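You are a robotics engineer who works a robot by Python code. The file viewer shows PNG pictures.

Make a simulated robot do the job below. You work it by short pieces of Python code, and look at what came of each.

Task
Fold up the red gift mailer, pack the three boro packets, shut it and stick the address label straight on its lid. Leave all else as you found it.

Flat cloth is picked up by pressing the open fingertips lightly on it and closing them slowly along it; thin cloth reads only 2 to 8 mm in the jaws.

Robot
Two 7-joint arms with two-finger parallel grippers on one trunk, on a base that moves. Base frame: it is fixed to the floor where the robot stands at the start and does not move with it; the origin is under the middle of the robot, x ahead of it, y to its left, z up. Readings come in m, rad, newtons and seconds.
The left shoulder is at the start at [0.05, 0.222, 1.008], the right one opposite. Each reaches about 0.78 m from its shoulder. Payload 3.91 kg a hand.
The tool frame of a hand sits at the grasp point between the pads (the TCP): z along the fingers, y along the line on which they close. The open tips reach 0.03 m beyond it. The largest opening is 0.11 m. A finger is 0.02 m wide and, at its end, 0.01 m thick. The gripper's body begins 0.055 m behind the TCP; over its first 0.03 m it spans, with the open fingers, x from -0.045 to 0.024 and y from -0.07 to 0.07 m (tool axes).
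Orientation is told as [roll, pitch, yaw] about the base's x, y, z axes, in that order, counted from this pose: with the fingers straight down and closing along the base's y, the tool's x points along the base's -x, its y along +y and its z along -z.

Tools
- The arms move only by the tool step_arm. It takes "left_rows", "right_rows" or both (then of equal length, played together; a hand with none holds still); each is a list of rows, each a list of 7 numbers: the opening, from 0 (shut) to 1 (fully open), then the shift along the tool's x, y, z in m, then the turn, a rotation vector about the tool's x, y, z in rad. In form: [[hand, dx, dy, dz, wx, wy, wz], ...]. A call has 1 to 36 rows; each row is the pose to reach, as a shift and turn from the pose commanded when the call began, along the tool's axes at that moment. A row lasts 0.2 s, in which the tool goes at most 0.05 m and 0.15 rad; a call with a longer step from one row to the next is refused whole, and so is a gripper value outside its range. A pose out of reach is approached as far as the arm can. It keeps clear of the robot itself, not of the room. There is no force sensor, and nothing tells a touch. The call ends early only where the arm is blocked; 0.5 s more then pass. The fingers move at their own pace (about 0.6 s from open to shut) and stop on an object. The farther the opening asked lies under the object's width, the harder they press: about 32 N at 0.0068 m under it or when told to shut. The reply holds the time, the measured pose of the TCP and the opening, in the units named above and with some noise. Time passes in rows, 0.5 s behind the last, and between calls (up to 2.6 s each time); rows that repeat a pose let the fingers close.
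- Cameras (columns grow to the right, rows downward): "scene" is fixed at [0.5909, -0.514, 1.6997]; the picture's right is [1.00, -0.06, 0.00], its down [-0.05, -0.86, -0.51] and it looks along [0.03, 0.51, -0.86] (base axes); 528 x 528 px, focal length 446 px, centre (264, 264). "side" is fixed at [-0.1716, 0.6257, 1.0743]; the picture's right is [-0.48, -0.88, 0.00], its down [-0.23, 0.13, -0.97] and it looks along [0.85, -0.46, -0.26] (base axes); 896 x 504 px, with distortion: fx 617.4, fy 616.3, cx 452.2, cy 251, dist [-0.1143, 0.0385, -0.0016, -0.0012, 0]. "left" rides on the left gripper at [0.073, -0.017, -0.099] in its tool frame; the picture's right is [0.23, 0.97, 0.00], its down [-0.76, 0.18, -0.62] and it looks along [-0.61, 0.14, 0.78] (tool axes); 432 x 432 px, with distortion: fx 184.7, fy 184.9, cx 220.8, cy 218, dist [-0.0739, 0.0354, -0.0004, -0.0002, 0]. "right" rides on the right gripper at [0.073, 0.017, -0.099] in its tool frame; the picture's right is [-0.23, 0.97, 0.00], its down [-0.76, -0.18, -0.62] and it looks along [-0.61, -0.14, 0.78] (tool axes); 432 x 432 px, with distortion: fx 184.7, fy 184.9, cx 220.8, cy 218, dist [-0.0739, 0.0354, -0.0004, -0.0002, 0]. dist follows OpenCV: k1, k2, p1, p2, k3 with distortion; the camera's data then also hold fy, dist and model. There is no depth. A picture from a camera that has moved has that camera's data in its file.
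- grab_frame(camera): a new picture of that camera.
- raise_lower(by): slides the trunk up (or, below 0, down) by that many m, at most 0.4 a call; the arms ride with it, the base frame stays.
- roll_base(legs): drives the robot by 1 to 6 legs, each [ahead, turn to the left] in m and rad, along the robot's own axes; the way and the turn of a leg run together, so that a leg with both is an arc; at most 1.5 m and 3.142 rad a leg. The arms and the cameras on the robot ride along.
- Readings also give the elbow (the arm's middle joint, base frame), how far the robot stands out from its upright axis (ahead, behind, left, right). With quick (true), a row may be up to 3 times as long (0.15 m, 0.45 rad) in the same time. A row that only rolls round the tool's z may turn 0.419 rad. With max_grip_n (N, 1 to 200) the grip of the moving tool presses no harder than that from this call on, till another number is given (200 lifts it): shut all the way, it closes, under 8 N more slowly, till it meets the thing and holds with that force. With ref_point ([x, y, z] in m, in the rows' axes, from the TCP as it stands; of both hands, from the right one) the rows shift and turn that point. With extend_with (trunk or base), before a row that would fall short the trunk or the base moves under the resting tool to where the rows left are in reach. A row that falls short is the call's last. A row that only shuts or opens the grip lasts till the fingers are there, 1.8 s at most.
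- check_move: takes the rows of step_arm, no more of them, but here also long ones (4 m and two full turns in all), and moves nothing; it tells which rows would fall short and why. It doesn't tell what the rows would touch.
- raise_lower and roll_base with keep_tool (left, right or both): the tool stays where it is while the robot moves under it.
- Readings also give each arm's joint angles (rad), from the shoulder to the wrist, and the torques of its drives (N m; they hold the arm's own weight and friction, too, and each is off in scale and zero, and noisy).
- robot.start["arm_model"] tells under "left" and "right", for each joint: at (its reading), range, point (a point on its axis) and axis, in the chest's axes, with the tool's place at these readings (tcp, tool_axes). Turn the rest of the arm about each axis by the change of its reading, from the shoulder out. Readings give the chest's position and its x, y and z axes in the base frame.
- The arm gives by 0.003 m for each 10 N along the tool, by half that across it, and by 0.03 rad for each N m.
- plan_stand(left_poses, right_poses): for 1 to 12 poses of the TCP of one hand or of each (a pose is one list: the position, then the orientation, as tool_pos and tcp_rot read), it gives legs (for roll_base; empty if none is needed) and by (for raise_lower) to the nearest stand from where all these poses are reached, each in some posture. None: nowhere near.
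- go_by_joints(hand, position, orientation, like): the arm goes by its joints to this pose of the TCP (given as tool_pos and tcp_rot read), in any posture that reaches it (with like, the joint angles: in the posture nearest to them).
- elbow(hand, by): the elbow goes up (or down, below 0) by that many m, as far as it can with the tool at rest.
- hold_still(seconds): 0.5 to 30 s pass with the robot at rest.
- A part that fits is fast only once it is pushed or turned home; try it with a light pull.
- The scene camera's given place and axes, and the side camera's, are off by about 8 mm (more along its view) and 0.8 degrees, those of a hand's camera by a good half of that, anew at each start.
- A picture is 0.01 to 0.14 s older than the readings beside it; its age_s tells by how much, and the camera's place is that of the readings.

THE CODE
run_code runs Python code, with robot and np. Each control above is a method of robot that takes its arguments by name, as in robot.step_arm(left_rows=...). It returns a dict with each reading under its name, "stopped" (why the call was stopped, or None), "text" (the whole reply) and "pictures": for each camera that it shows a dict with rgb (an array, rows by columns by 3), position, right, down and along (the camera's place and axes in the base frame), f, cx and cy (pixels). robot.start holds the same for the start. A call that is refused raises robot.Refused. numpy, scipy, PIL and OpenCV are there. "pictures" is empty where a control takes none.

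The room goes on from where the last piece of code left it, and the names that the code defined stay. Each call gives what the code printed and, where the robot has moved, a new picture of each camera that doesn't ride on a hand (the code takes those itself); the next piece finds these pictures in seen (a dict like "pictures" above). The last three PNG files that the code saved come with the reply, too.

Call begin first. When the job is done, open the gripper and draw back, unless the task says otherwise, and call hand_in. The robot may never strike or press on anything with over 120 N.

Request:
begin()

```text
The code runs in /workdir/runs/start0.
time: 0.0
left_tool_pos: [0.4836, 0.0489, 1.0305]
left_tcp_rot: [-0.001, 0.001, 0.0]
left_width: 0.1101
left_joint angles: [1.934, 0.213, -1.407, 1.148, -1.33, 1.927, -2.131]
left_joint torques: [13.4, 0.7, 7.99, -1.08, -0.04, 0.03, 0.05]
left_elbow: [0.3245, 0.2645, 1.1159]
right_tool_pos: [0.3291, -0.2317, 0.993]
right_tcp_rot: [-0.001, 0.003, 0.001]
right_width: 0.11
right_joint angles: [1.791, 1.011, -1.168, 2.082, -1.147, 2.011, -1.95]
right_joint torques: [8.0, -1.14, 4.4, -2.03, -0.09, 0.03, -0.15]
right_elbow: [0.2182, -0.4659, 1.053]
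trunk travel left (down, up): [-0.25, 0.232]
robot x, y, heading: [-0.0, -0.0009, -0.003]
stands out: [0.531, 0.293, 0.333, 0.532]
chest position: [0.0006, 0.0004, 1.0084]
chest axes: [[1.0, 0.0, 0.0], [0.0, 1.0, 0.0], [0.0, 0.0, 1.0]]
at 0 s; pictures: scene, side
```

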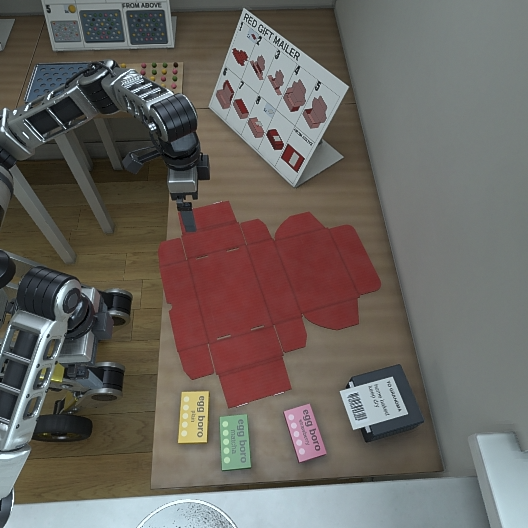

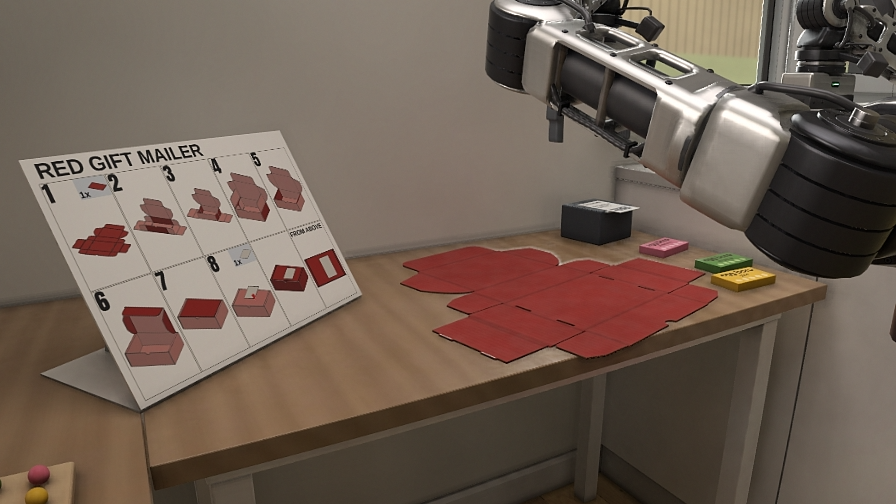

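```python
import numpy as np, cv2, os
from PIL import Image
print(os.getcwd())
print(robot.start.keys())
for k,v in robot.start.items():
    if k not in ('pictures','text'): print(k, v)
for c,p in robot.start['pictures'].items():
    print(c, {k:v for k,v in p.items() if k!='rgb'})
def save(name, rgb, crop=None, s=2):
    im=Image.fromarray(np.asarray(rgb).astype(np.uint8))
    if crop: im=im.crop(crop)
    im=im.resize((int(im.width*s),int(im.height*s)),Image.LANCZOS)
    im.save(name)
P=robot.start['pictures']
save('a.png',P['side']['rgb'],(0,120,380,420),3.2)
save('b.png',P['scene']['rgb'],(140,180,450,490),3.5)
save('c.png',P['scene']['rgb'],(190,0,370,200),5)
```

```text
/workdir/runs/start0
dict_keys(['stopped', 'text', 'time', 'left_tool_pos', 'left_tcp_rot', 'left_width', 'left_joint angles', 'left_joint torques', 'left_elbow', 'right_tool_pos', 'right_tcp_rot', 'right_width', 'right_joint angles', 'right_joint torques', 'right_elbow', 'trunk travel left (down, up)', 'robot x, y, heading', 'stands out', 'chest position', 'chest axes', 'pictures', 'arm_model'])
stopped None
time 0.0
left_tool_pos [0.4836, 0.0489, 1.0305]
left_tcp_rot [-0.001, 0.001, 0.0]
left_width 0.1101
left_joint angles [1.934, 0.213, -1.407, 1.148, -1.33, 1.927, -2.131]
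left_joint torques [13.4, 0.7, 7.99, -1.08, -0.04, 0.03, 0.05]
left_elbow [0.3245, 0.2645, 1.1159]
right_tool_pos [0.3291, -0.2317, 0.993]
right_tcp_rot [-0.001, 0.003, 0.001]
right_width 0.11
right_joint angles [1.791, 1.011, -1.168, 2.082, -1.147, 2.011, -1.95]
right_joint torques [8.0, -1.14, 4.4, -2.03, -0.09, 0.03, -0.15]
right_elbow [0.2182, -0.4659, 1.053]
trunk travel left (down, up) [-0.25, 0.232]
robot x, y, heading [-0.0, -0.0009, -0.003]
stands out [0.531, 0.293, 0.333, 0.532]
chest position [0.0006, 0.0004, 1.0084]
chest axes [[1.0, 0.0, 0.0], [0.0, 1.0, 0.0], [0.0, 0.0, 1.0]]
arm_model {'left': {'at': [1.93365, 0.21276, -1.40604, 1.14912, -1.32977, 1.92772, -2.13175], 'range': [[-1.15192, 2.96706], [-0.40143, 2.56563], [-2.56563, 2.56563], [0.03491, 2.51327], [-2.86234, 2.86234], [-2.00713, 2.00713], [-3.00197, 3.00197]], 'point': [[0.05, 0.1578, 0.0], [0.05, 0.2222, 0.0], [0.1316, 0.2411, 0.031], [0.3247, 0.2658, 0.1078], [0.3862, 0.2044, 0.1445], [0.4838, 0.0491, 0.2129], [0.4838, 0.0491, 0.1579]], 'axis': [[0.0, -1.0, 0.0], [-0.355, 0.0, 0.9349], [-0.9138, -0.2112, -0.347], [0.3825, -0.1603, -0.9099], [-0.4985, 0.7934, -0.3493], [0.8467, 0.532, -0.0001], [0.0001, 0.0, 1.0]], 'slides': [False, False, False, False, False, False, False], 'tcp': [0.4838, 0.0491, 0.0229], 'tool_axes': [[-1.0, 0.0, 0.0001], [0.0, 1.0, 0.0], [-0.0001, 0.0, -1.0]]}, 'right': {'at': [1.79158, 1.00985, -1.16832, 2.08183, -1.1472, 2.00992, -1.94901], 'range': [[-1.15192, 2.96706], [-0.40143, 2.56563], [-2.56563, 2.56563], [0.03491, 2.51327], [-2.86234, 2.86234], [-2.00713, 2.00713], [-3.00197, 3.00197]], 'point': [[0.05, -0.1578, 0.0], [0.05, -0.2222, 0.0], [0.0963, -0.2978, 0.0104], [0.218, -0.4644, 0.0457], [0.2644, -0.3969, 0.0924], [0.3299, -0.2322, 0.1756], [0.3299, -0.2322, 0.1206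]], 'axis': [[0.0, -1.0, 0.0], [0.219, 0.0, -0.9757], [0.5191, -0.8467, 0.1165], [-0.5251, -0.2084, 0.8251], [0.3343, 0.8411, 0.4253], [-0.9293, 0.3694, 0.0001], [0.0, 0.0001, -1.0]], 'slides': [False, False, False, False, False, False, False], 'tcp': [0.3299, -0.2322, -0.0144], 'tool_axes': [[-1.0, 0.0001, 0.0], [0.0001, 1.0, 0.0001], [0.0, 0.0001, -1.0]]}}
scene {'position': array([ 0.5909, -0.514 ,  1.6997]), 'right': array([ 0.9981, -0.0617,  0.    ]), 'down': array([-0.053 , -0.8584, -0.5102]), 'along': array([ 0.0315,  0.5092, -0.8601]), 'f': 445.7, 'cx': 264.0, 'cy': 264.0, 'age_s': 0.024}
right {'position': array([ 0.2572, -0.2164,  1.0916]), 'right': array([0.2281, 0.9736, 0.0018]), 'down': array([ 0.7626, -0.1798,  0.6214]), 'along': array([ 0.6054, -0.1404, -0.7835]), 'f': 184.7, 'cx': 220.8, 'cy': 218.0, 'fy': 184.9, 'dist': array([-0.0739,  0.0354, -0.0004, -0.0002,  0.    ]), 'model': 'radial', 'age_s': 0.035}
left {'position': array([0.4105, 0.032 , 1.1299]), 'right': array([-0.2284,  0.9735,  0.0015]), 'down': array([0.7609, 0.1775, 0.6242]), 'along': array([ 0.6074,  0.1437, -0.7812]), 'f': 184.7, 'cx': 220.8, 'cy': 218.0, 'fy': 184.9, 'dist': array([-0.0739,  0.0354, -0.0004, -0.0002,  0.    ]), 'model': 'radial', 'age_s': 0.03}
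side {'position': array([-0.1716,  0.6257,  1.0743]), 'right': array([-0.4804, -0.8771,  0.    ]), 'down': array([-0.2298,  0.1259, -0.9651]), 'along': array([ 0.8464, -0.4636, -0.262 ]), 'f': 617.4, 'cx': 452.2, 'cy': 251.0, 'fy': 616.3, 'dist': array([-0.1143,  0.0385, -0.0016, -0.0012,  0.    ]), 'model': 'radial', 'age_s': 0.022}
at 0 s; pictures: a.png, b.png, c.png
```

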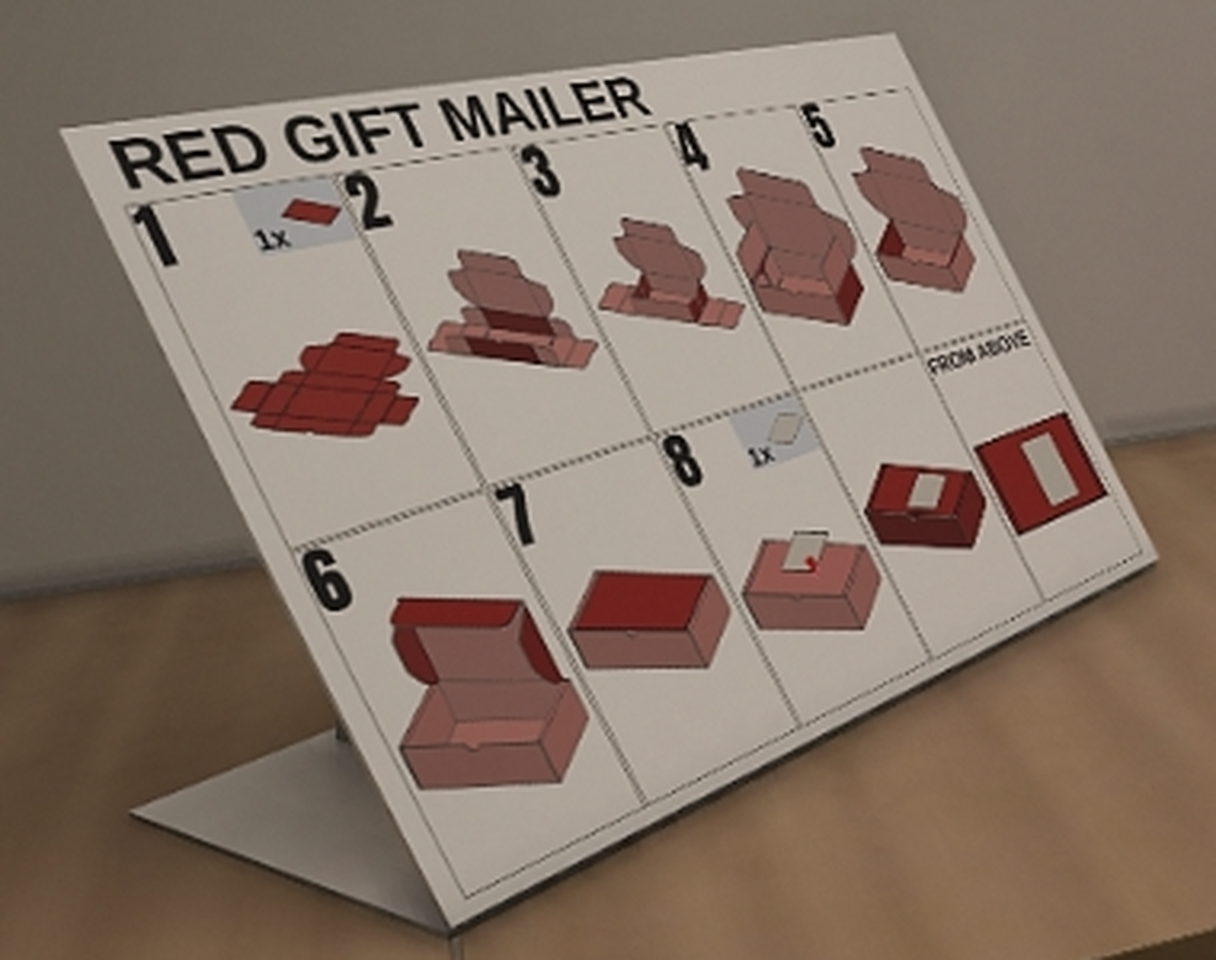

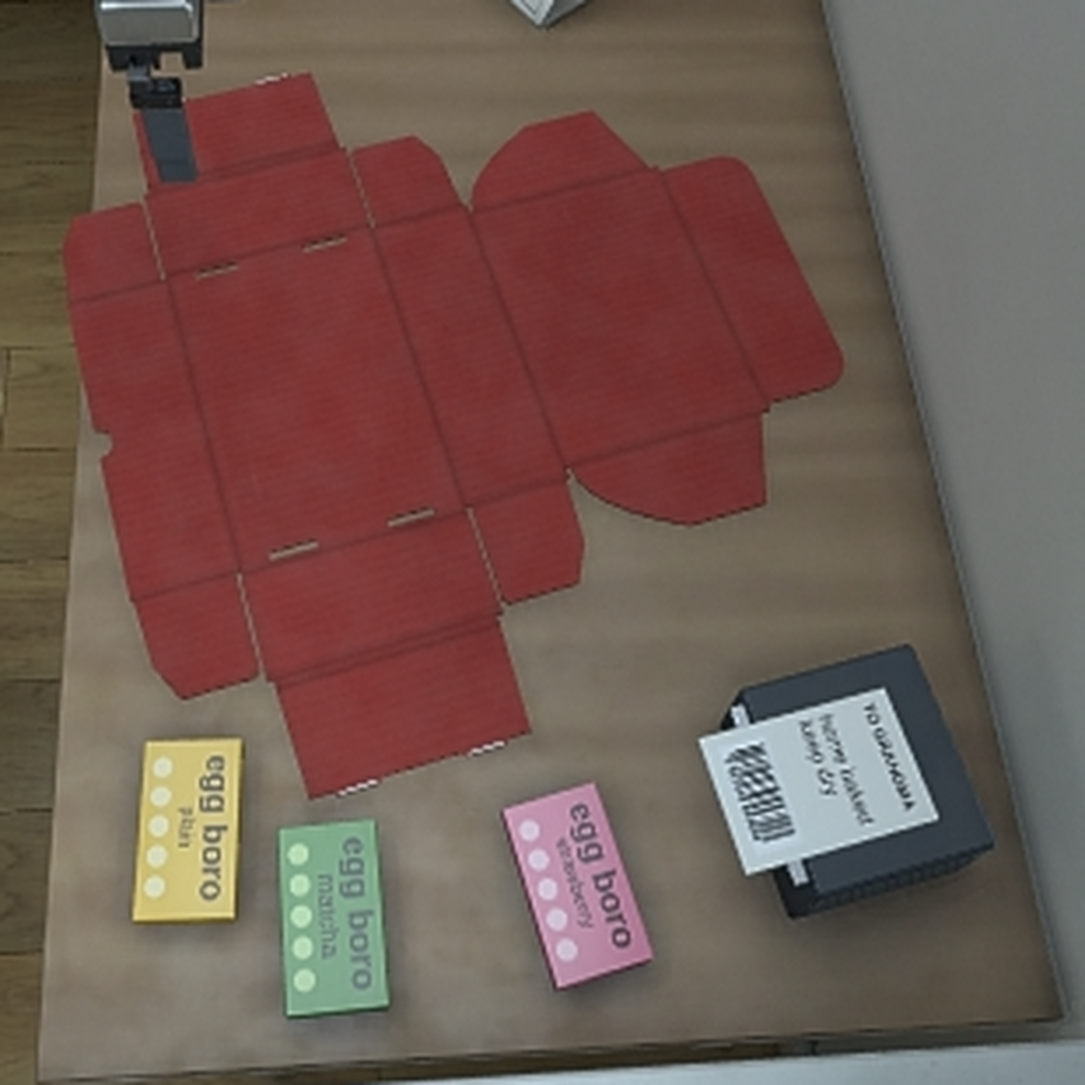

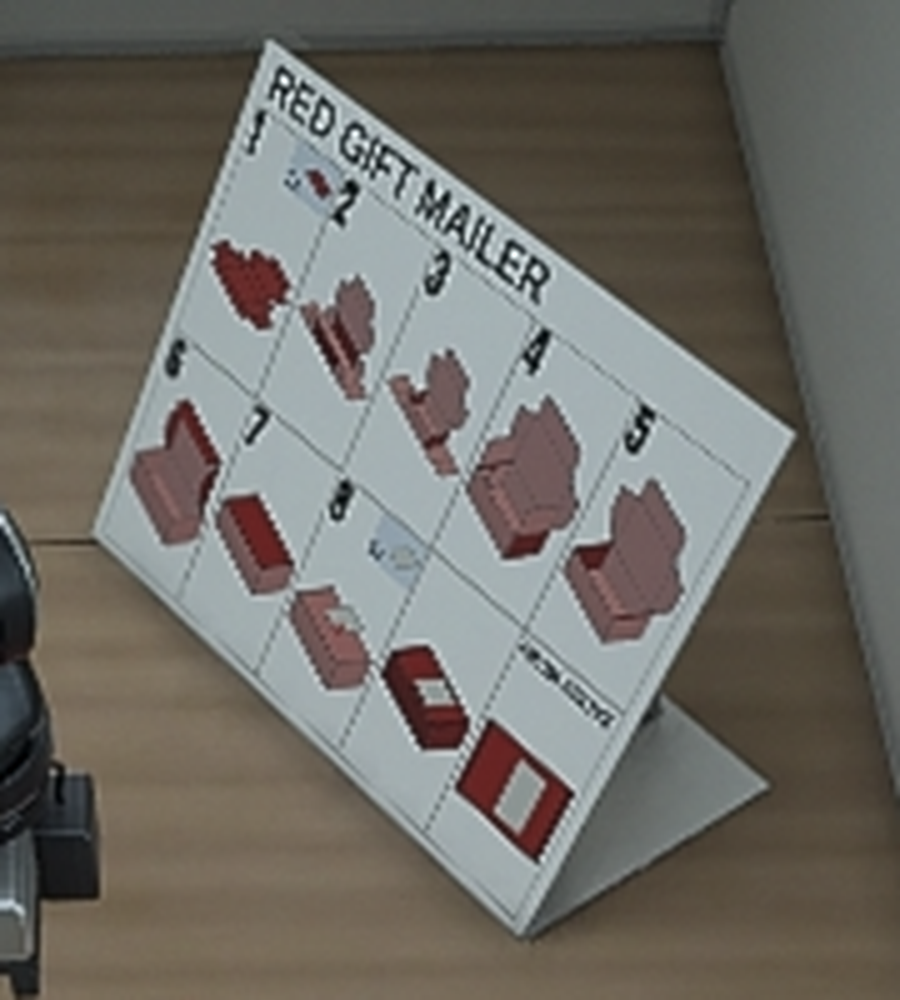

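```python
from scipy.spatial.transform import Rotation as Rot
def camK(p):
    K=np.array([[p['f'],0,p['cx']],[0,p.get('fy',p['f']),p['cy']],[0,0,1.]])
    d=np.array(p.get('dist',np.zeros(5)),float)
    R=np.array([p['right'],p['down'],p['along']],float)
    u,s,vt=np.linalg.svd(R); R=u@vt
    return K,d,R,np.array(p['position'],float)
def ray(p,uv):
    K,d,R,c=camK(p)
    uv=np.array(uv,float).reshape(-1,1,2)
    n=cv2.undistortPointsIter(uv,K,d,None,None,(cv2.TERM_CRITERIA_COUNT|cv2.TERM_CRITERIA_EPS,50,1e-9)).reshape(-1,2)
    v=np.c_[n,np.ones(len(n))]@R
    return c,v/np.linalg.norm(v,axis=1)[:,None]
def onz(p,uv,z):
    c,v=ray(p,uv)
    return c+v*((z-c[2])/v[:,2])[:,None]
def proj(p,X):
    K,d,R,c=camK(p)
    X=np.array(X,float).reshape(-1,3)
    Y=(X-c)@R.T
    uv,_=cv2.projectPoints(Y,np.zeros(3),np.zeros(3),K,d)
    return uv.reshape(-1,2)
def tri(obs):
    A=np.zeros((3,3));b=np.zeros(3);rs=[]
    for p,uv in obs:
        c,v=ray(p,uv);v=v[0]
        M=np.eye(3)-np.outer(v,v);A+=M;b+=M@c;rs.append((c,M))
    X=np.linalg.solve(A,b)
    return X,[round(float(np.linalg.norm(M@(X-c))),4) for c,M in rs]
np.set_printoptions(precision=4,suppress=True,linewidth=150)
sc,sd=P['scene'],P['side']
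print(tri([(sc,(227.5,408)),(sd,(703,272))]))
print(tri([(sc,(229,201)),(sd,(433,331))]))
print(tri([(sc,(151,488)),(sd,(826,288))]))
print(tri([(sc,(295,187)),(sd,(361,296))]))
print(tri([(sc,(208.5,107)),(sd,(141,410))]))
save('a.png',P['left']['rgb'],None,2.4)
save('b.png',P['right']['rgb'],None,2.4)
save('c.png',P['side']['rgb'],(380,170,840,400),3)
```

```text
(array([ 0.5327, -0.29  ,  0.7458]), [0.0056, 0.0056])
(array([0.5439, 0.2625, 0.7393]), [0.0019, 0.0019])
(array([ 0.3789, -0.4323,  0.7366]), [0.0024, 0.0024])
(array([0.7287, 0.2999, 0.7403]), [0.0018, 0.0018])
(array([0.487 , 0.6421, 0.7418]), [0.0018, 0.0018])
at 0 s; pictures: a.png, b.png, c.png
```

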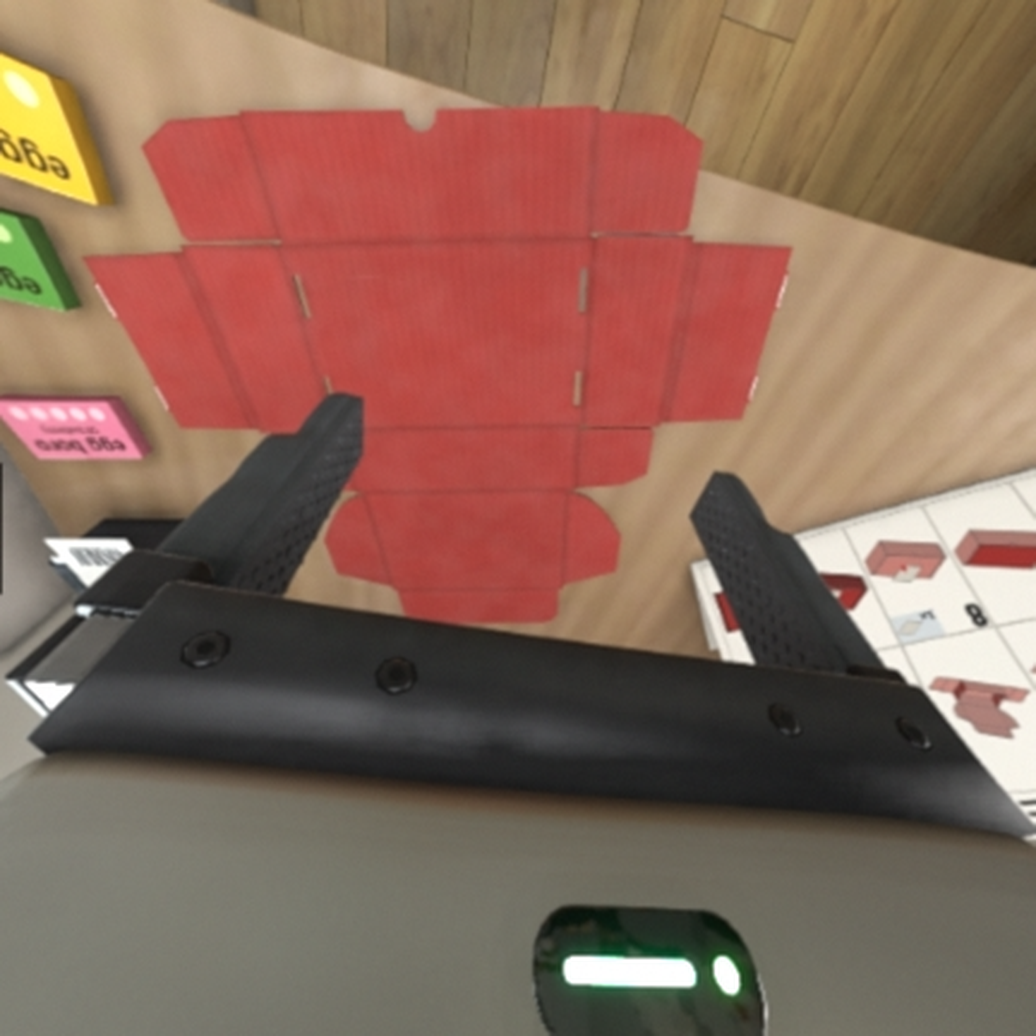

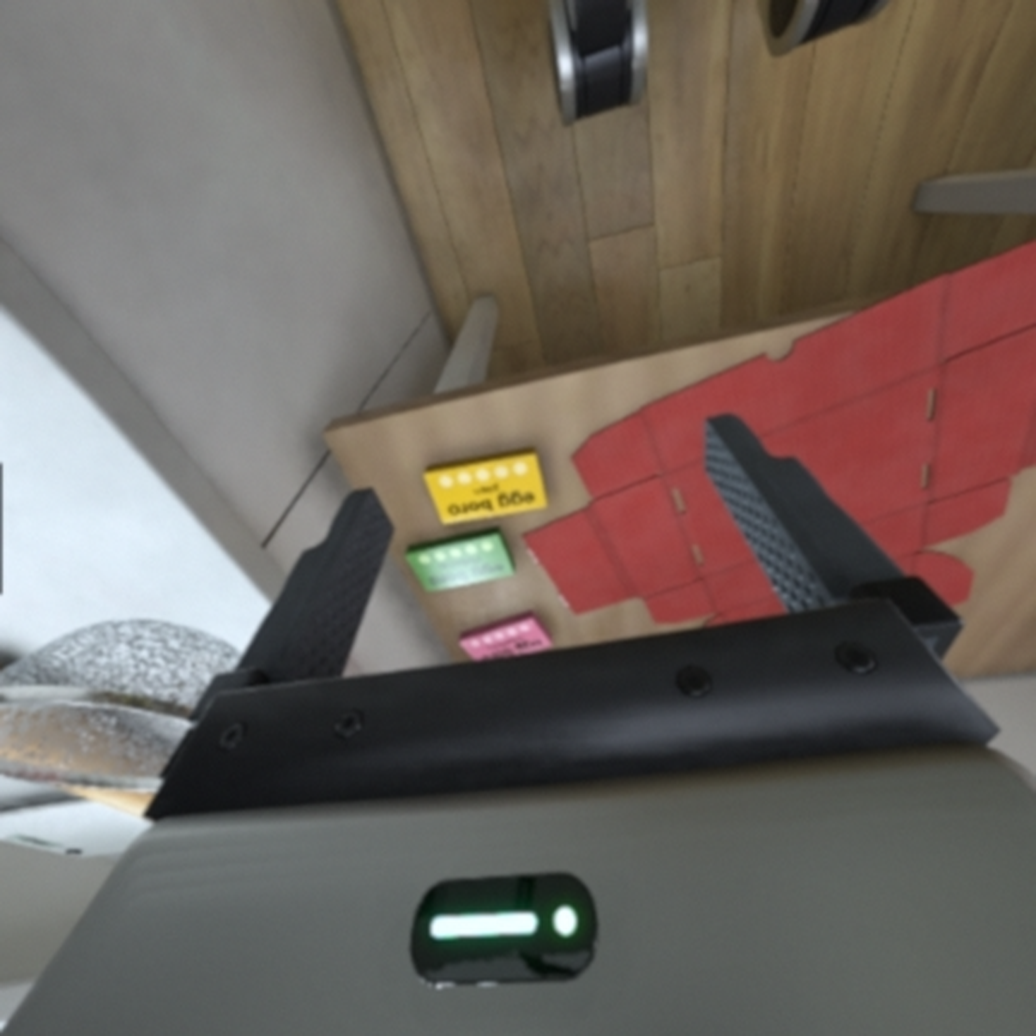

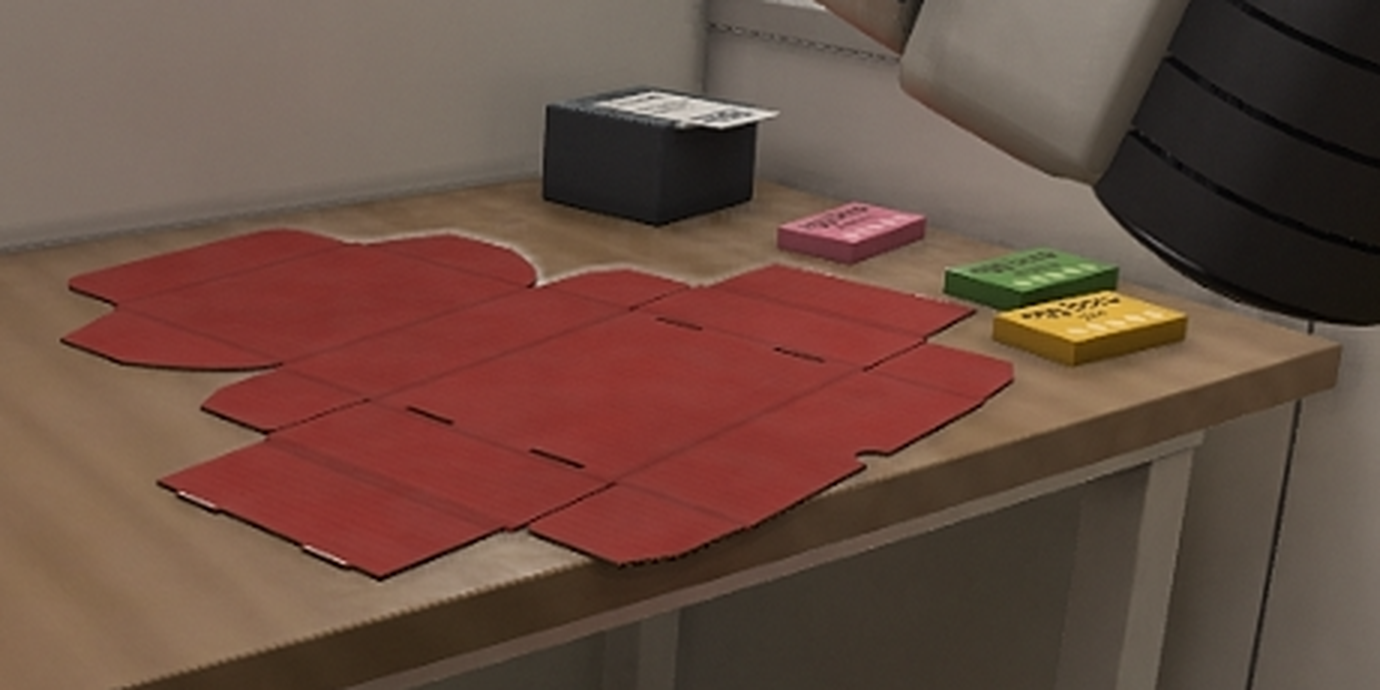

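```python
def ortho(p,z,xr=(0.3,1.0),yr=(-0.5,0.4),res=0.001,grid=0.05,frame=None):
    # image: up = +x, left = +y
    xs=np.arange(xr[1],xr[0],-res); ys=np.arange(yr[1],yr[0],-res)
    Y,X=np.meshgrid(ys,xs)
    pts=np.c_[X.ravel(),Y.ravel(),np.full(X.size,z)]
    if frame is not None:
        pts=pts@frame[0].T+frame[1]
    K,d,R,c=camK(p)
    C=(pts-c)@R.T
    zz=np.maximum(C[:,2],1e-3)
    x=C[:,0]/zz;y=C[:,1]/zz;r2=x*x+y*y
    k=1+d[0]*r2+d[1]*r2*r2+d[4]*r2**3
    xd=x*k+2*d[2]*x*y+d[3]*(r2+2*x*x); yd=y*k+d[2]*(r2+2*y*y)+2*d[3]*x*y
    u=(K[0,0]*xd+K[0,2]);v=(K[1,1]*yd+K[1,2])
    u[C[:,2]<0.01]=-10
    im=cv2.remap(np.ascontiguousarray(p['rgb']).astype(np.uint8),u.reshape(X.shape).astype(np.float32),v.reshape(X.shape).astype(np.float32),cv2.INTER_CUBIC)
    if grid:
        ov=im.copy()
        for gx in np.arange(np.ceil(xr[0]/grid)*grid,xr[1],grid):
            r=int(round((xr[1]-gx)/res)); cv2.line(ov,(0,r),(im.shape[1],r),(0,255,255),1)
        for gy in np.arange(np.ceil(yr[0]/grid)*grid,yr[1],grid):
            cc=int(round((yr[1]-gy)/res)); cv2.line(ov,(cc,0),(cc,im.shape[0]),(0,255,255),1)
        im=cv2.addWeighted(im,0.75,ov,0.25,0)
        for gx in np.arange(np.ceil(xr[0]/grid)*grid,xr[1],grid):
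            r=int(round((xr[1]-gx)/res)); cv2.putText(im,'%.2f'%gx,(2,r-2),0,0.4,(255,255,0),1)
        for gy in np.arange(np.ceil(yr[0]/grid)*grid,yr[1],grid):
            cc=int(round((yr[1]-gy)/res)); cv2.putText(im,'%.2f'%gy,(cc+2,12),0,0.4,(255,255,0),1)
    return im
save('a.png',ortho(sc,0.742,res=0.0007),None,1)
save('b.png',ortho(P['left'],0.742,res=0.0007),None,1)
save('c.png',ortho(sd,0.742,res=0.0007),None,1)
```

```text
at 0 s; pictures: a.png, b.png, c.png
```

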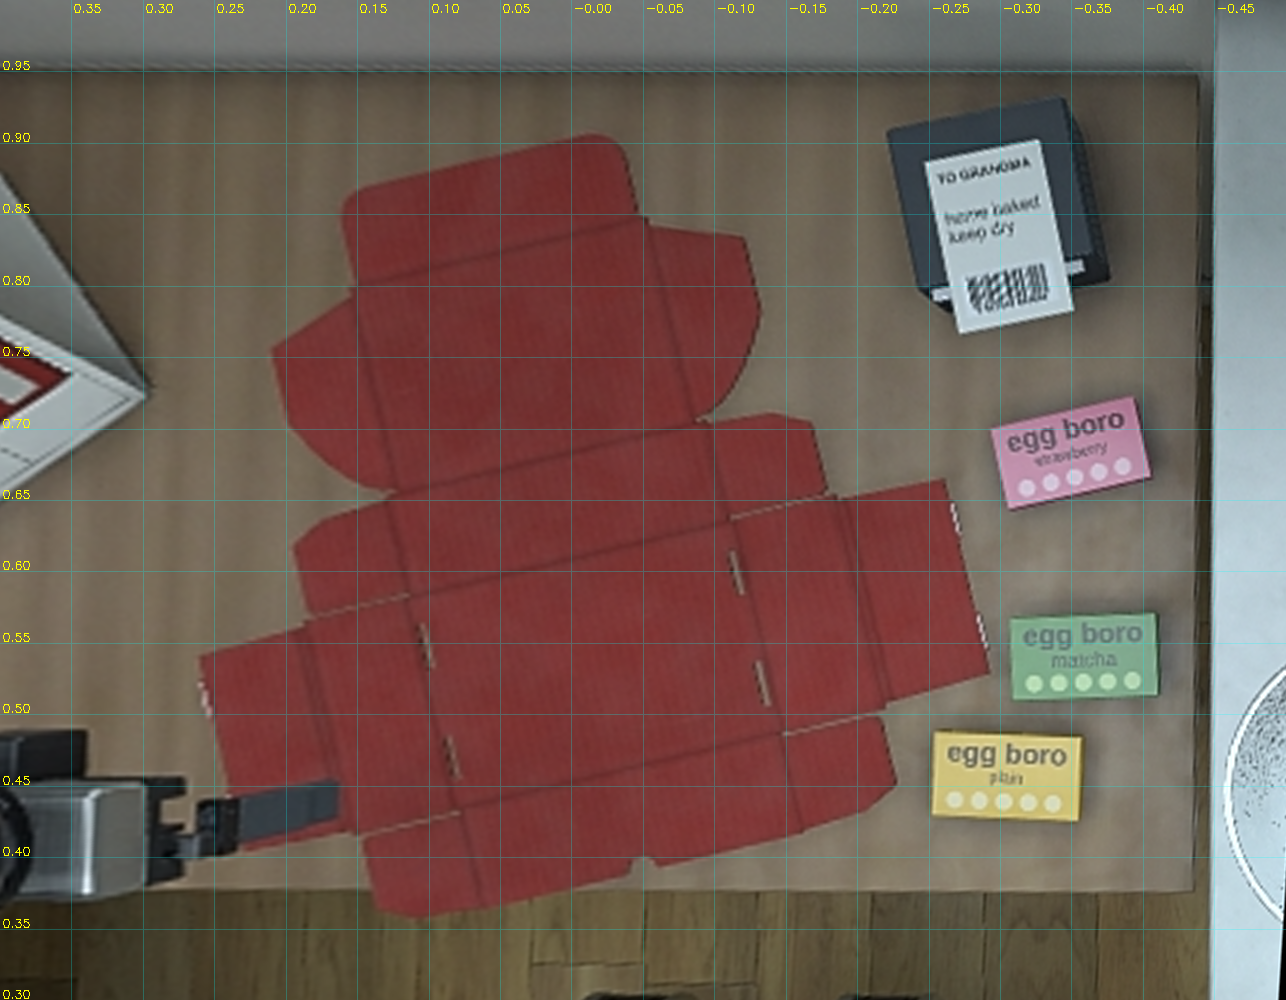

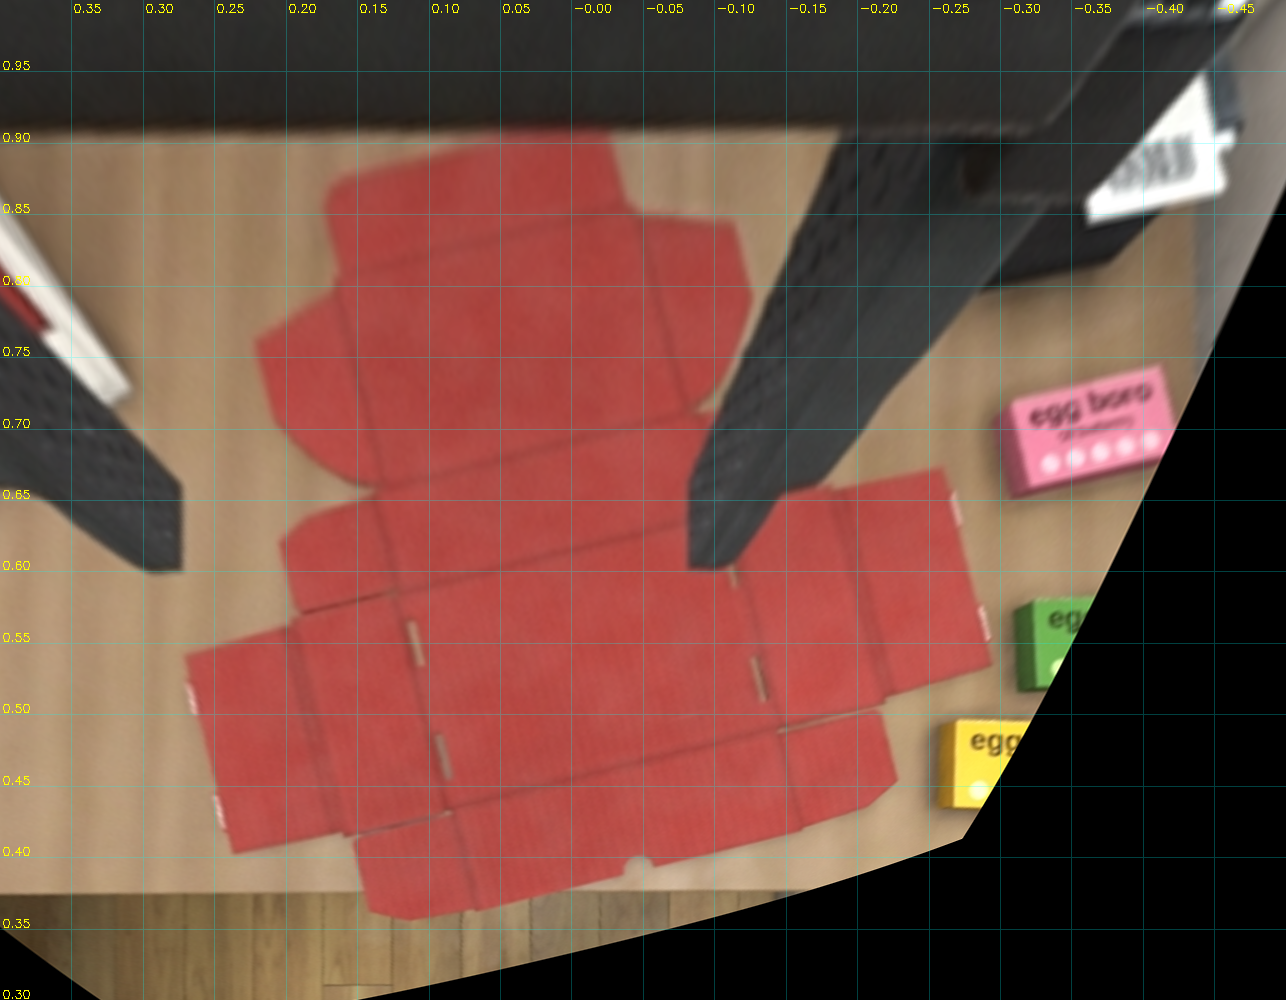

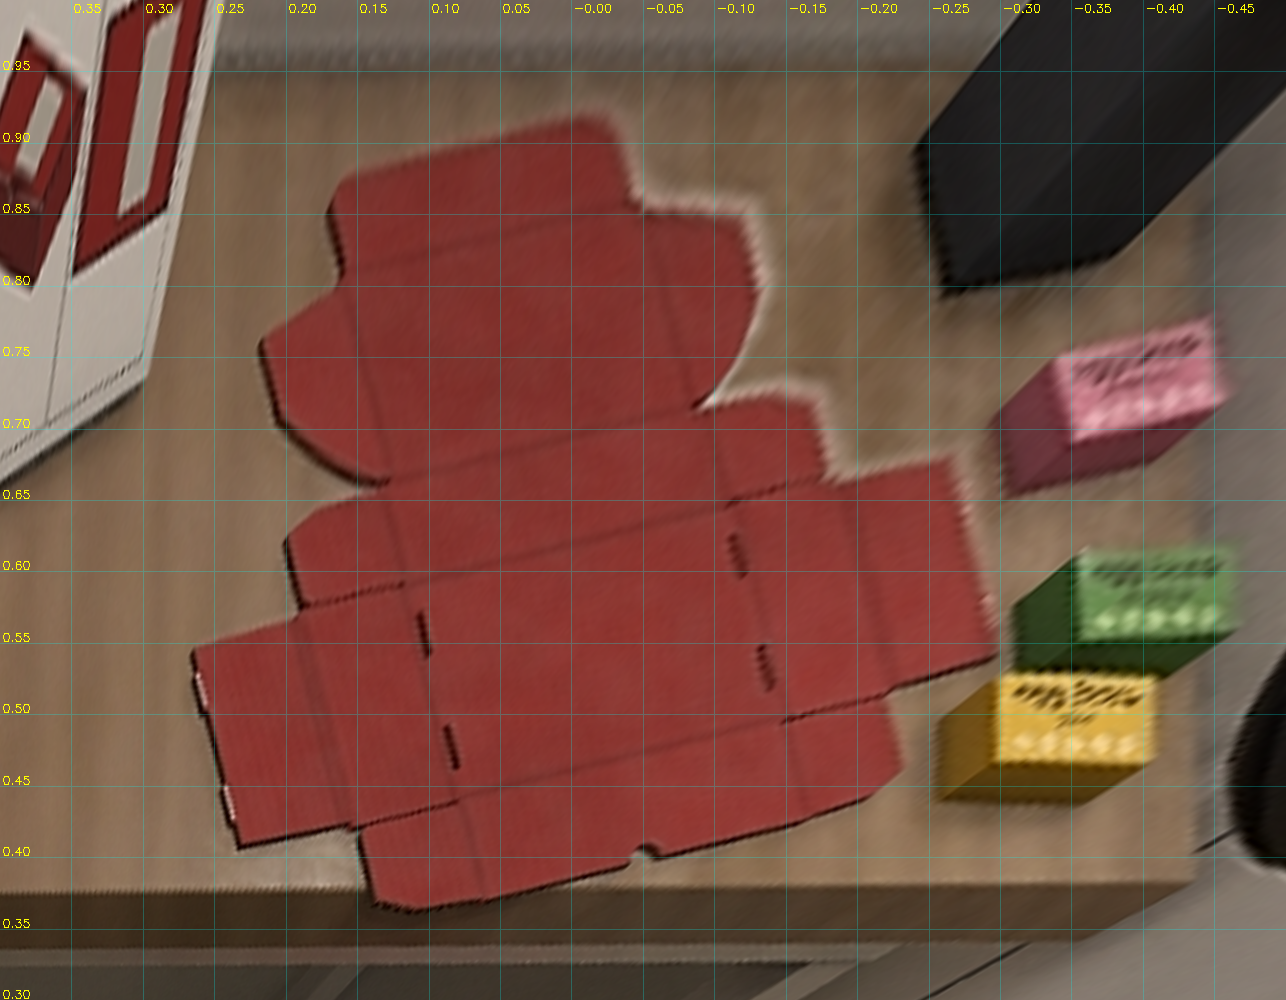

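```python
import time
from scipy.spatial.transform import Slerp
R0=np.diag([-1.,1,-1])
def rpy2R(r): return Rot.from_euler('xyz',r).as_matrix()@R0
def R2rpy(R): return Rot.from_matrix(R@R0.T).as_euler('xyz')
def Rx(a): return Rot.from_rotvec([np.radians(a),0,0]).as_matrix()
def Ry(a): return Rot.from_rotvec([0,np.radians(a),0]).as_matrix()
def Rz(a): return Rot.from_rotvec([0,0,np.radians(a)]).as_matrix()
HN={'L':'left','R':'right'}
last=robot.start
cmd={h:[np.array(last[HN[h]+'_tool_pos'],float),R0.copy(),1.0] for h in 'LR'}
def meas(h,r=None):
    r=r or last
    return np.array(r[HN[h]+'_tool_pos'],float),rpy2R(r[HN[h]+'_tcp_rot'])
def err(h):
    p,R=meas(h); return p-cmd[h][0], Rot.from_matrix(R@cmd[h][1].T).as_rotvec()
def sync(h):
    p,R=meas(h); cmd[h][0]=p; cmd[h][1]=R
def status(hs='LR'):
    for h in hs:
        p,R=meas(h); e,w=err(h)
        print(h,'p',p,'rpy',np.degrees(R2rpy(R)).round(1),'w',last[HN[h]+'_width'],'err mm',(e*1000).round(1),'rot',w.round(3),'q',np.round(last[HN[h]+'_joint angles'],2))
def interp(a,b,n):
    out=[]; rv=Rot.from_matrix(b[1]@a[1].T).as_rotvec()
    for i in range(1,n+1):
        t=i/n
        out.append([a[0]+(b[0]-a[0])*t,Rot.from_rotvec(rv*t).as_matrix()@a[1],a[2]+(b[2]-a[2])*t])
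    return out
def nsteps(a,b,v,w):
    return max(1,int(np.ceil(max(np.linalg.norm(b[0]-a[0])/v,np.linalg.norm(Rot.from_matrix(b[1]@a[1].T).as_rotvec())/w)-1e-9)))
def fill(prev,wp):
    wp=list(wp)+[None]*(3-len(wp))
    return [np.array(wp[0],float) if wp[0] is not None else prev[0].copy(), wp[1] if wp[1] is not None else prev[1].copy(), wp[2] if wp[2] is not None else prev[2]]
def torows(h,seq):
    p0,Rr,_=cmd[h]
    return [[float(np.clip(g,0,1))]+[float(x) for x in Rr.T@(p-p0)]+[float(x) for x in Rot.from_matrix(Rr.T@R).as_rotvec()] for p,R,g in seq]
def plan(L=None,R=None,v=0.03,w=0.12):
    W={h:x for h,x in (('L',L),('R',R)) if x is not None}
    n=max(len(x) for x in W.values())
    prev={h:cmd[h] for h in W}; seq={h:[] for h in W}
    for i in range(n):
        nx={h:(fill(prev[h],W[h][i]) if i<len(W[h]) else prev[h]) for h in W}
        k=max(nsteps(prev[h],nx[h],v,w) for h in W)
        for h in W: seq[h]+=interp(prev[h],nx[h],k)
        prev=nx
    return seq
class Stop(Exception): pass
def go(L=None,R=None,v=0.03,w=0.12,quiet=True,**kw):
    global last
    seq=plan(L,R,v,w); n=len(next(iter(seq.values())))
    i=0
    while i<n:
        j=min(n,i+36)
        # keep the turn of one call under 3 rad
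        while any(np.linalg.norm(Rot.from_matrix(cmd[h][1].T@s[1]).as_rotvec())>2.8 for h in seq for s in seq[h][i:j]): j-=1
        args={HN[h]+'_rows':torows(h,seq[h][i:j]) for h in seq}
        last=robot.step_arm(**args,**kw)
        for h in seq: cmd[h]=[seq[h][j-1][0].copy(),seq[h][j-1][1].copy(),seq[h][j-1][2]]
        if last['stopped']:
            print('STOPPED',last['stopped']); print(last['text'][:900]); status()
            raise Stop(last['stopped'])
        i=j
    if not quiet: status(''.join(seq))
    return last
def chk(L=None,R=None,v=0.3,w=0.6):
    seq=plan(L,R,v,w)
    r=robot.check_move(**{HN[h]+'_rows':torows(h,seq[h]) for h in seq})
    print(r['text'][:700]); return r
def grab(c):
    r=robot.grab_frame(camera=c); return r['pictures'][c]
views=[]
def view(h):
    global last
    last=robot.hold_still(seconds=0.5)
    p=grab(HN[h]); views.append((h,meas(h),p)); return p
r=go(L=[([0.40,0.05,1.0],Rz(13)@R0)],quiet=False)
print(r['text'])
p=view('L'); save('a.png',p['rgb'],None,2)
r=robot.grab_frame(camera='left'); print(r.keys(), r['text'])
```

```text
L p [0.3998 0.0499 0.9995] rpy [ 0.1 -0.2 12.8] w 0.1101 err mm [-0.2 -0.1 -0.5] rot [ 0.003 -0.003 -0.004] q [ 2.02  0.38 -1.53  1.63 -1.14  1.75 -1.62]
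time: 1.1
left_tool_pos: [0.3998, 0.0499, 0.9995]
left_tcp_rot: [0.002, -0.004, 0.223]
left_width: 0.1101
left_joint angles: [2.019, 0.384, -1.527, 1.634, -1.14, 1.751, -1.623]
left_joint torques: [10.76, -0.03, 8.65, -2.52, 0.16, 0.18, 0.04]
left_elbow: [0.3047, 0.3138, 1.1333]
right_tool_pos: [0.3292, -0.2317, 0.9931]
right_tcp_rot: [-0.001, 0.003, 0.001]
right_width: 0.11
right_joint angles: [1.792, 1.011, -1.168, 2.08, -1.147, 2.011, -1.95]
right_joint torques: [8.3, -1.55, 4.4, -2.02, -0.14, 0.04, -0.14]
right_elbow: [0.2182, -0.4659, 1.053]
left joints allow a turn about the tool's z of: [1.396, -5.236]
trunk travel left (down, up): [-0.25, 0.232]
robot x, y, heading: [-0.0, -0.0009, -0.003]
stands out: [0.447, 0.293, 0.373, 0.532]
chest position: [0.0007, 0.0004, 1.0083]
chest axes: [[1.0, 0.0, -0.0001], [0.0, 1.0, 0.0], [0.0001, 0.0, 1.0]]
dict_keys(['stopped', 'text', 'taken', 'pictures']) taken
at 2 s; pictures: scene, side, a.png
```

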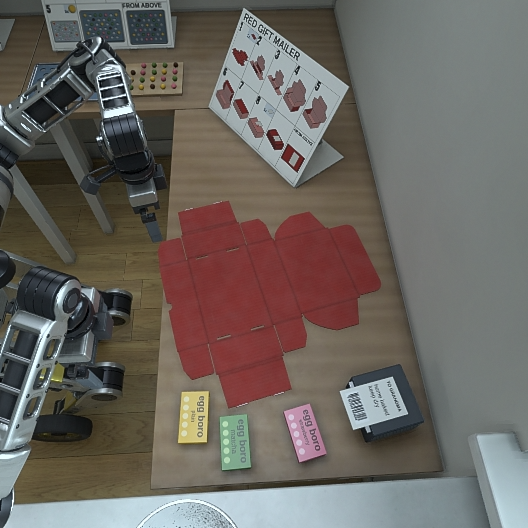

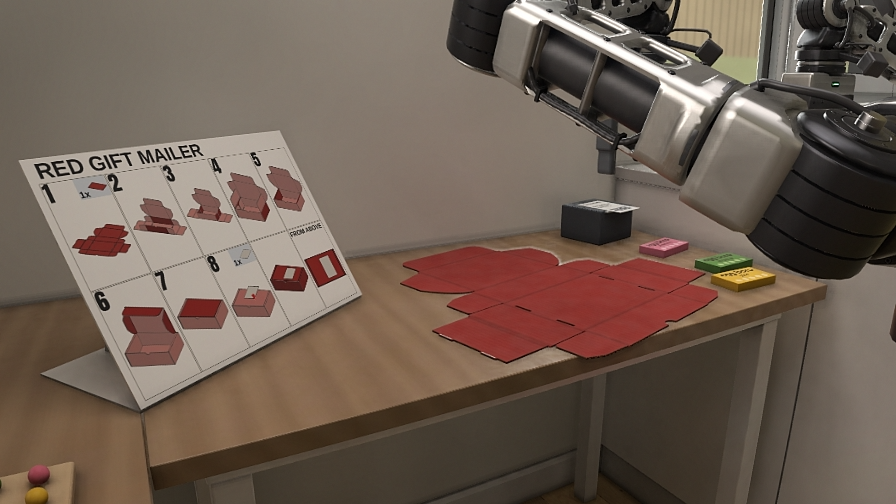

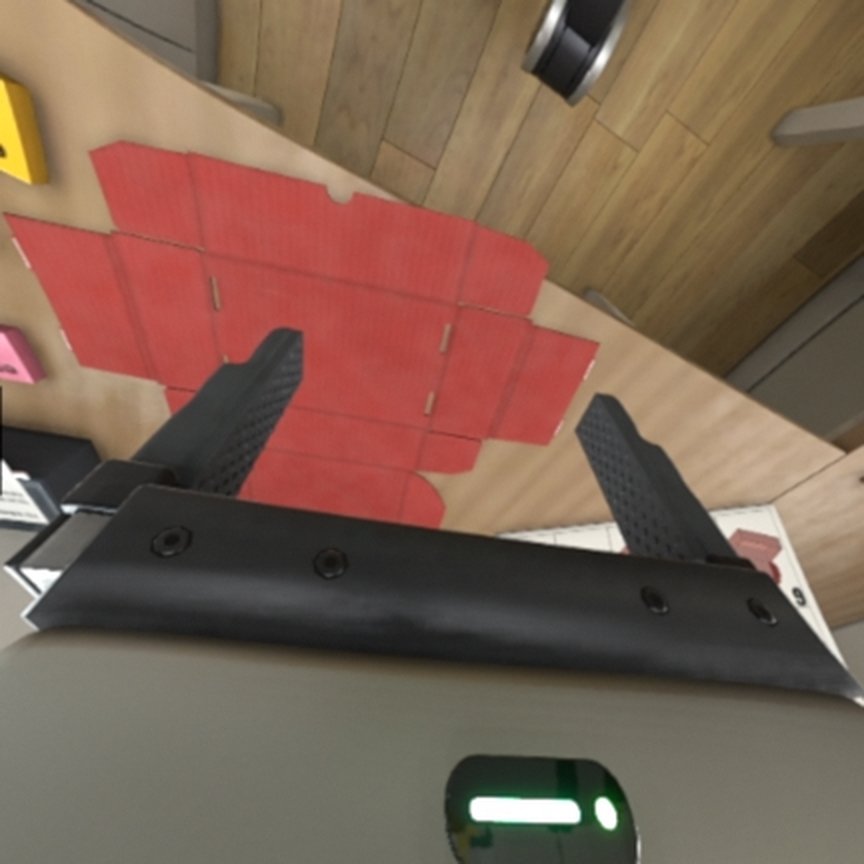

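```python
views=[]
views.append(('L',meas('L'),grab('left')))
for pos,Rm in [([0.56,0.08,0.93],Rz(0)@R0),([0.55,0.12,0.88],Rz(-35)@R0),([0.54,0.0,0.90],Rz(-70)@R0),([0.56,0.10,0.92],Rz(-10)@Ry(20)@R0),([0.50,0.10,0.86],Rz(25)@R0),([0.62,0.05,0.90],Rz(-20)@Ry(-10)@R0)]:
    go(L=[(pos,Rm)],v=0.04); view('L')
go(L=[([0.40,0.25,0.98],R0)],v=0.04)
for pos,Rm in [([0.45,-0.10,0.98],R0),([0.56,-0.08,0.93],Rz(0)@R0),([0.55,-0.12,0.88],Rz(35)@R0),([0.54,0.0,0.90],Rz(70)@R0),([0.56,-0.10,0.92],Rz(10)@Ry(20)@R0),([0.50,-0.12,0.86],Rz(-25)@R0),([0.62,-0.05,0.90],Rz(20)@Ry(-10)@R0)]:
    go(R=[(pos,Rm)],v=0.04); view('R')
go(R=[([0.33,-0.23,0.99],R0)],v=0.04,quiet=False)
def mosaic(ims,nc):
    ims=[np.asarray(i) for i in ims]
    h=max(i.shape[0] for i in ims); w=max(i.shape[1] for i in ims)
    nr=(len(ims)+nc-1)//nc
    M=np.zeros((nr*h,nc*w,3),np.uint8)
    for k,i in enumerate(ims): M[(k//nc)*h:(k//nc)*h+i.shape[0],(k%nc)*w:(k%nc)*w+i.shape[1]]=i
    return M
save('a.png',mosaic([v[2]['rgb'][:290] for v in views],4),None,0.9)
```

```text
R p [ 0.2505 -0.1976  0.9734] rpy [  0.2  -0.1 -31.7] w 0.11 err mm [-79.5  32.4 -16.6] rot [ 0.003 -0.002 -0.554] q [ 2.15  1.05 -1.48  2.38 -0.94  1.75 -1.19]
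at 33 s; pictures: scene, side, a.png
```

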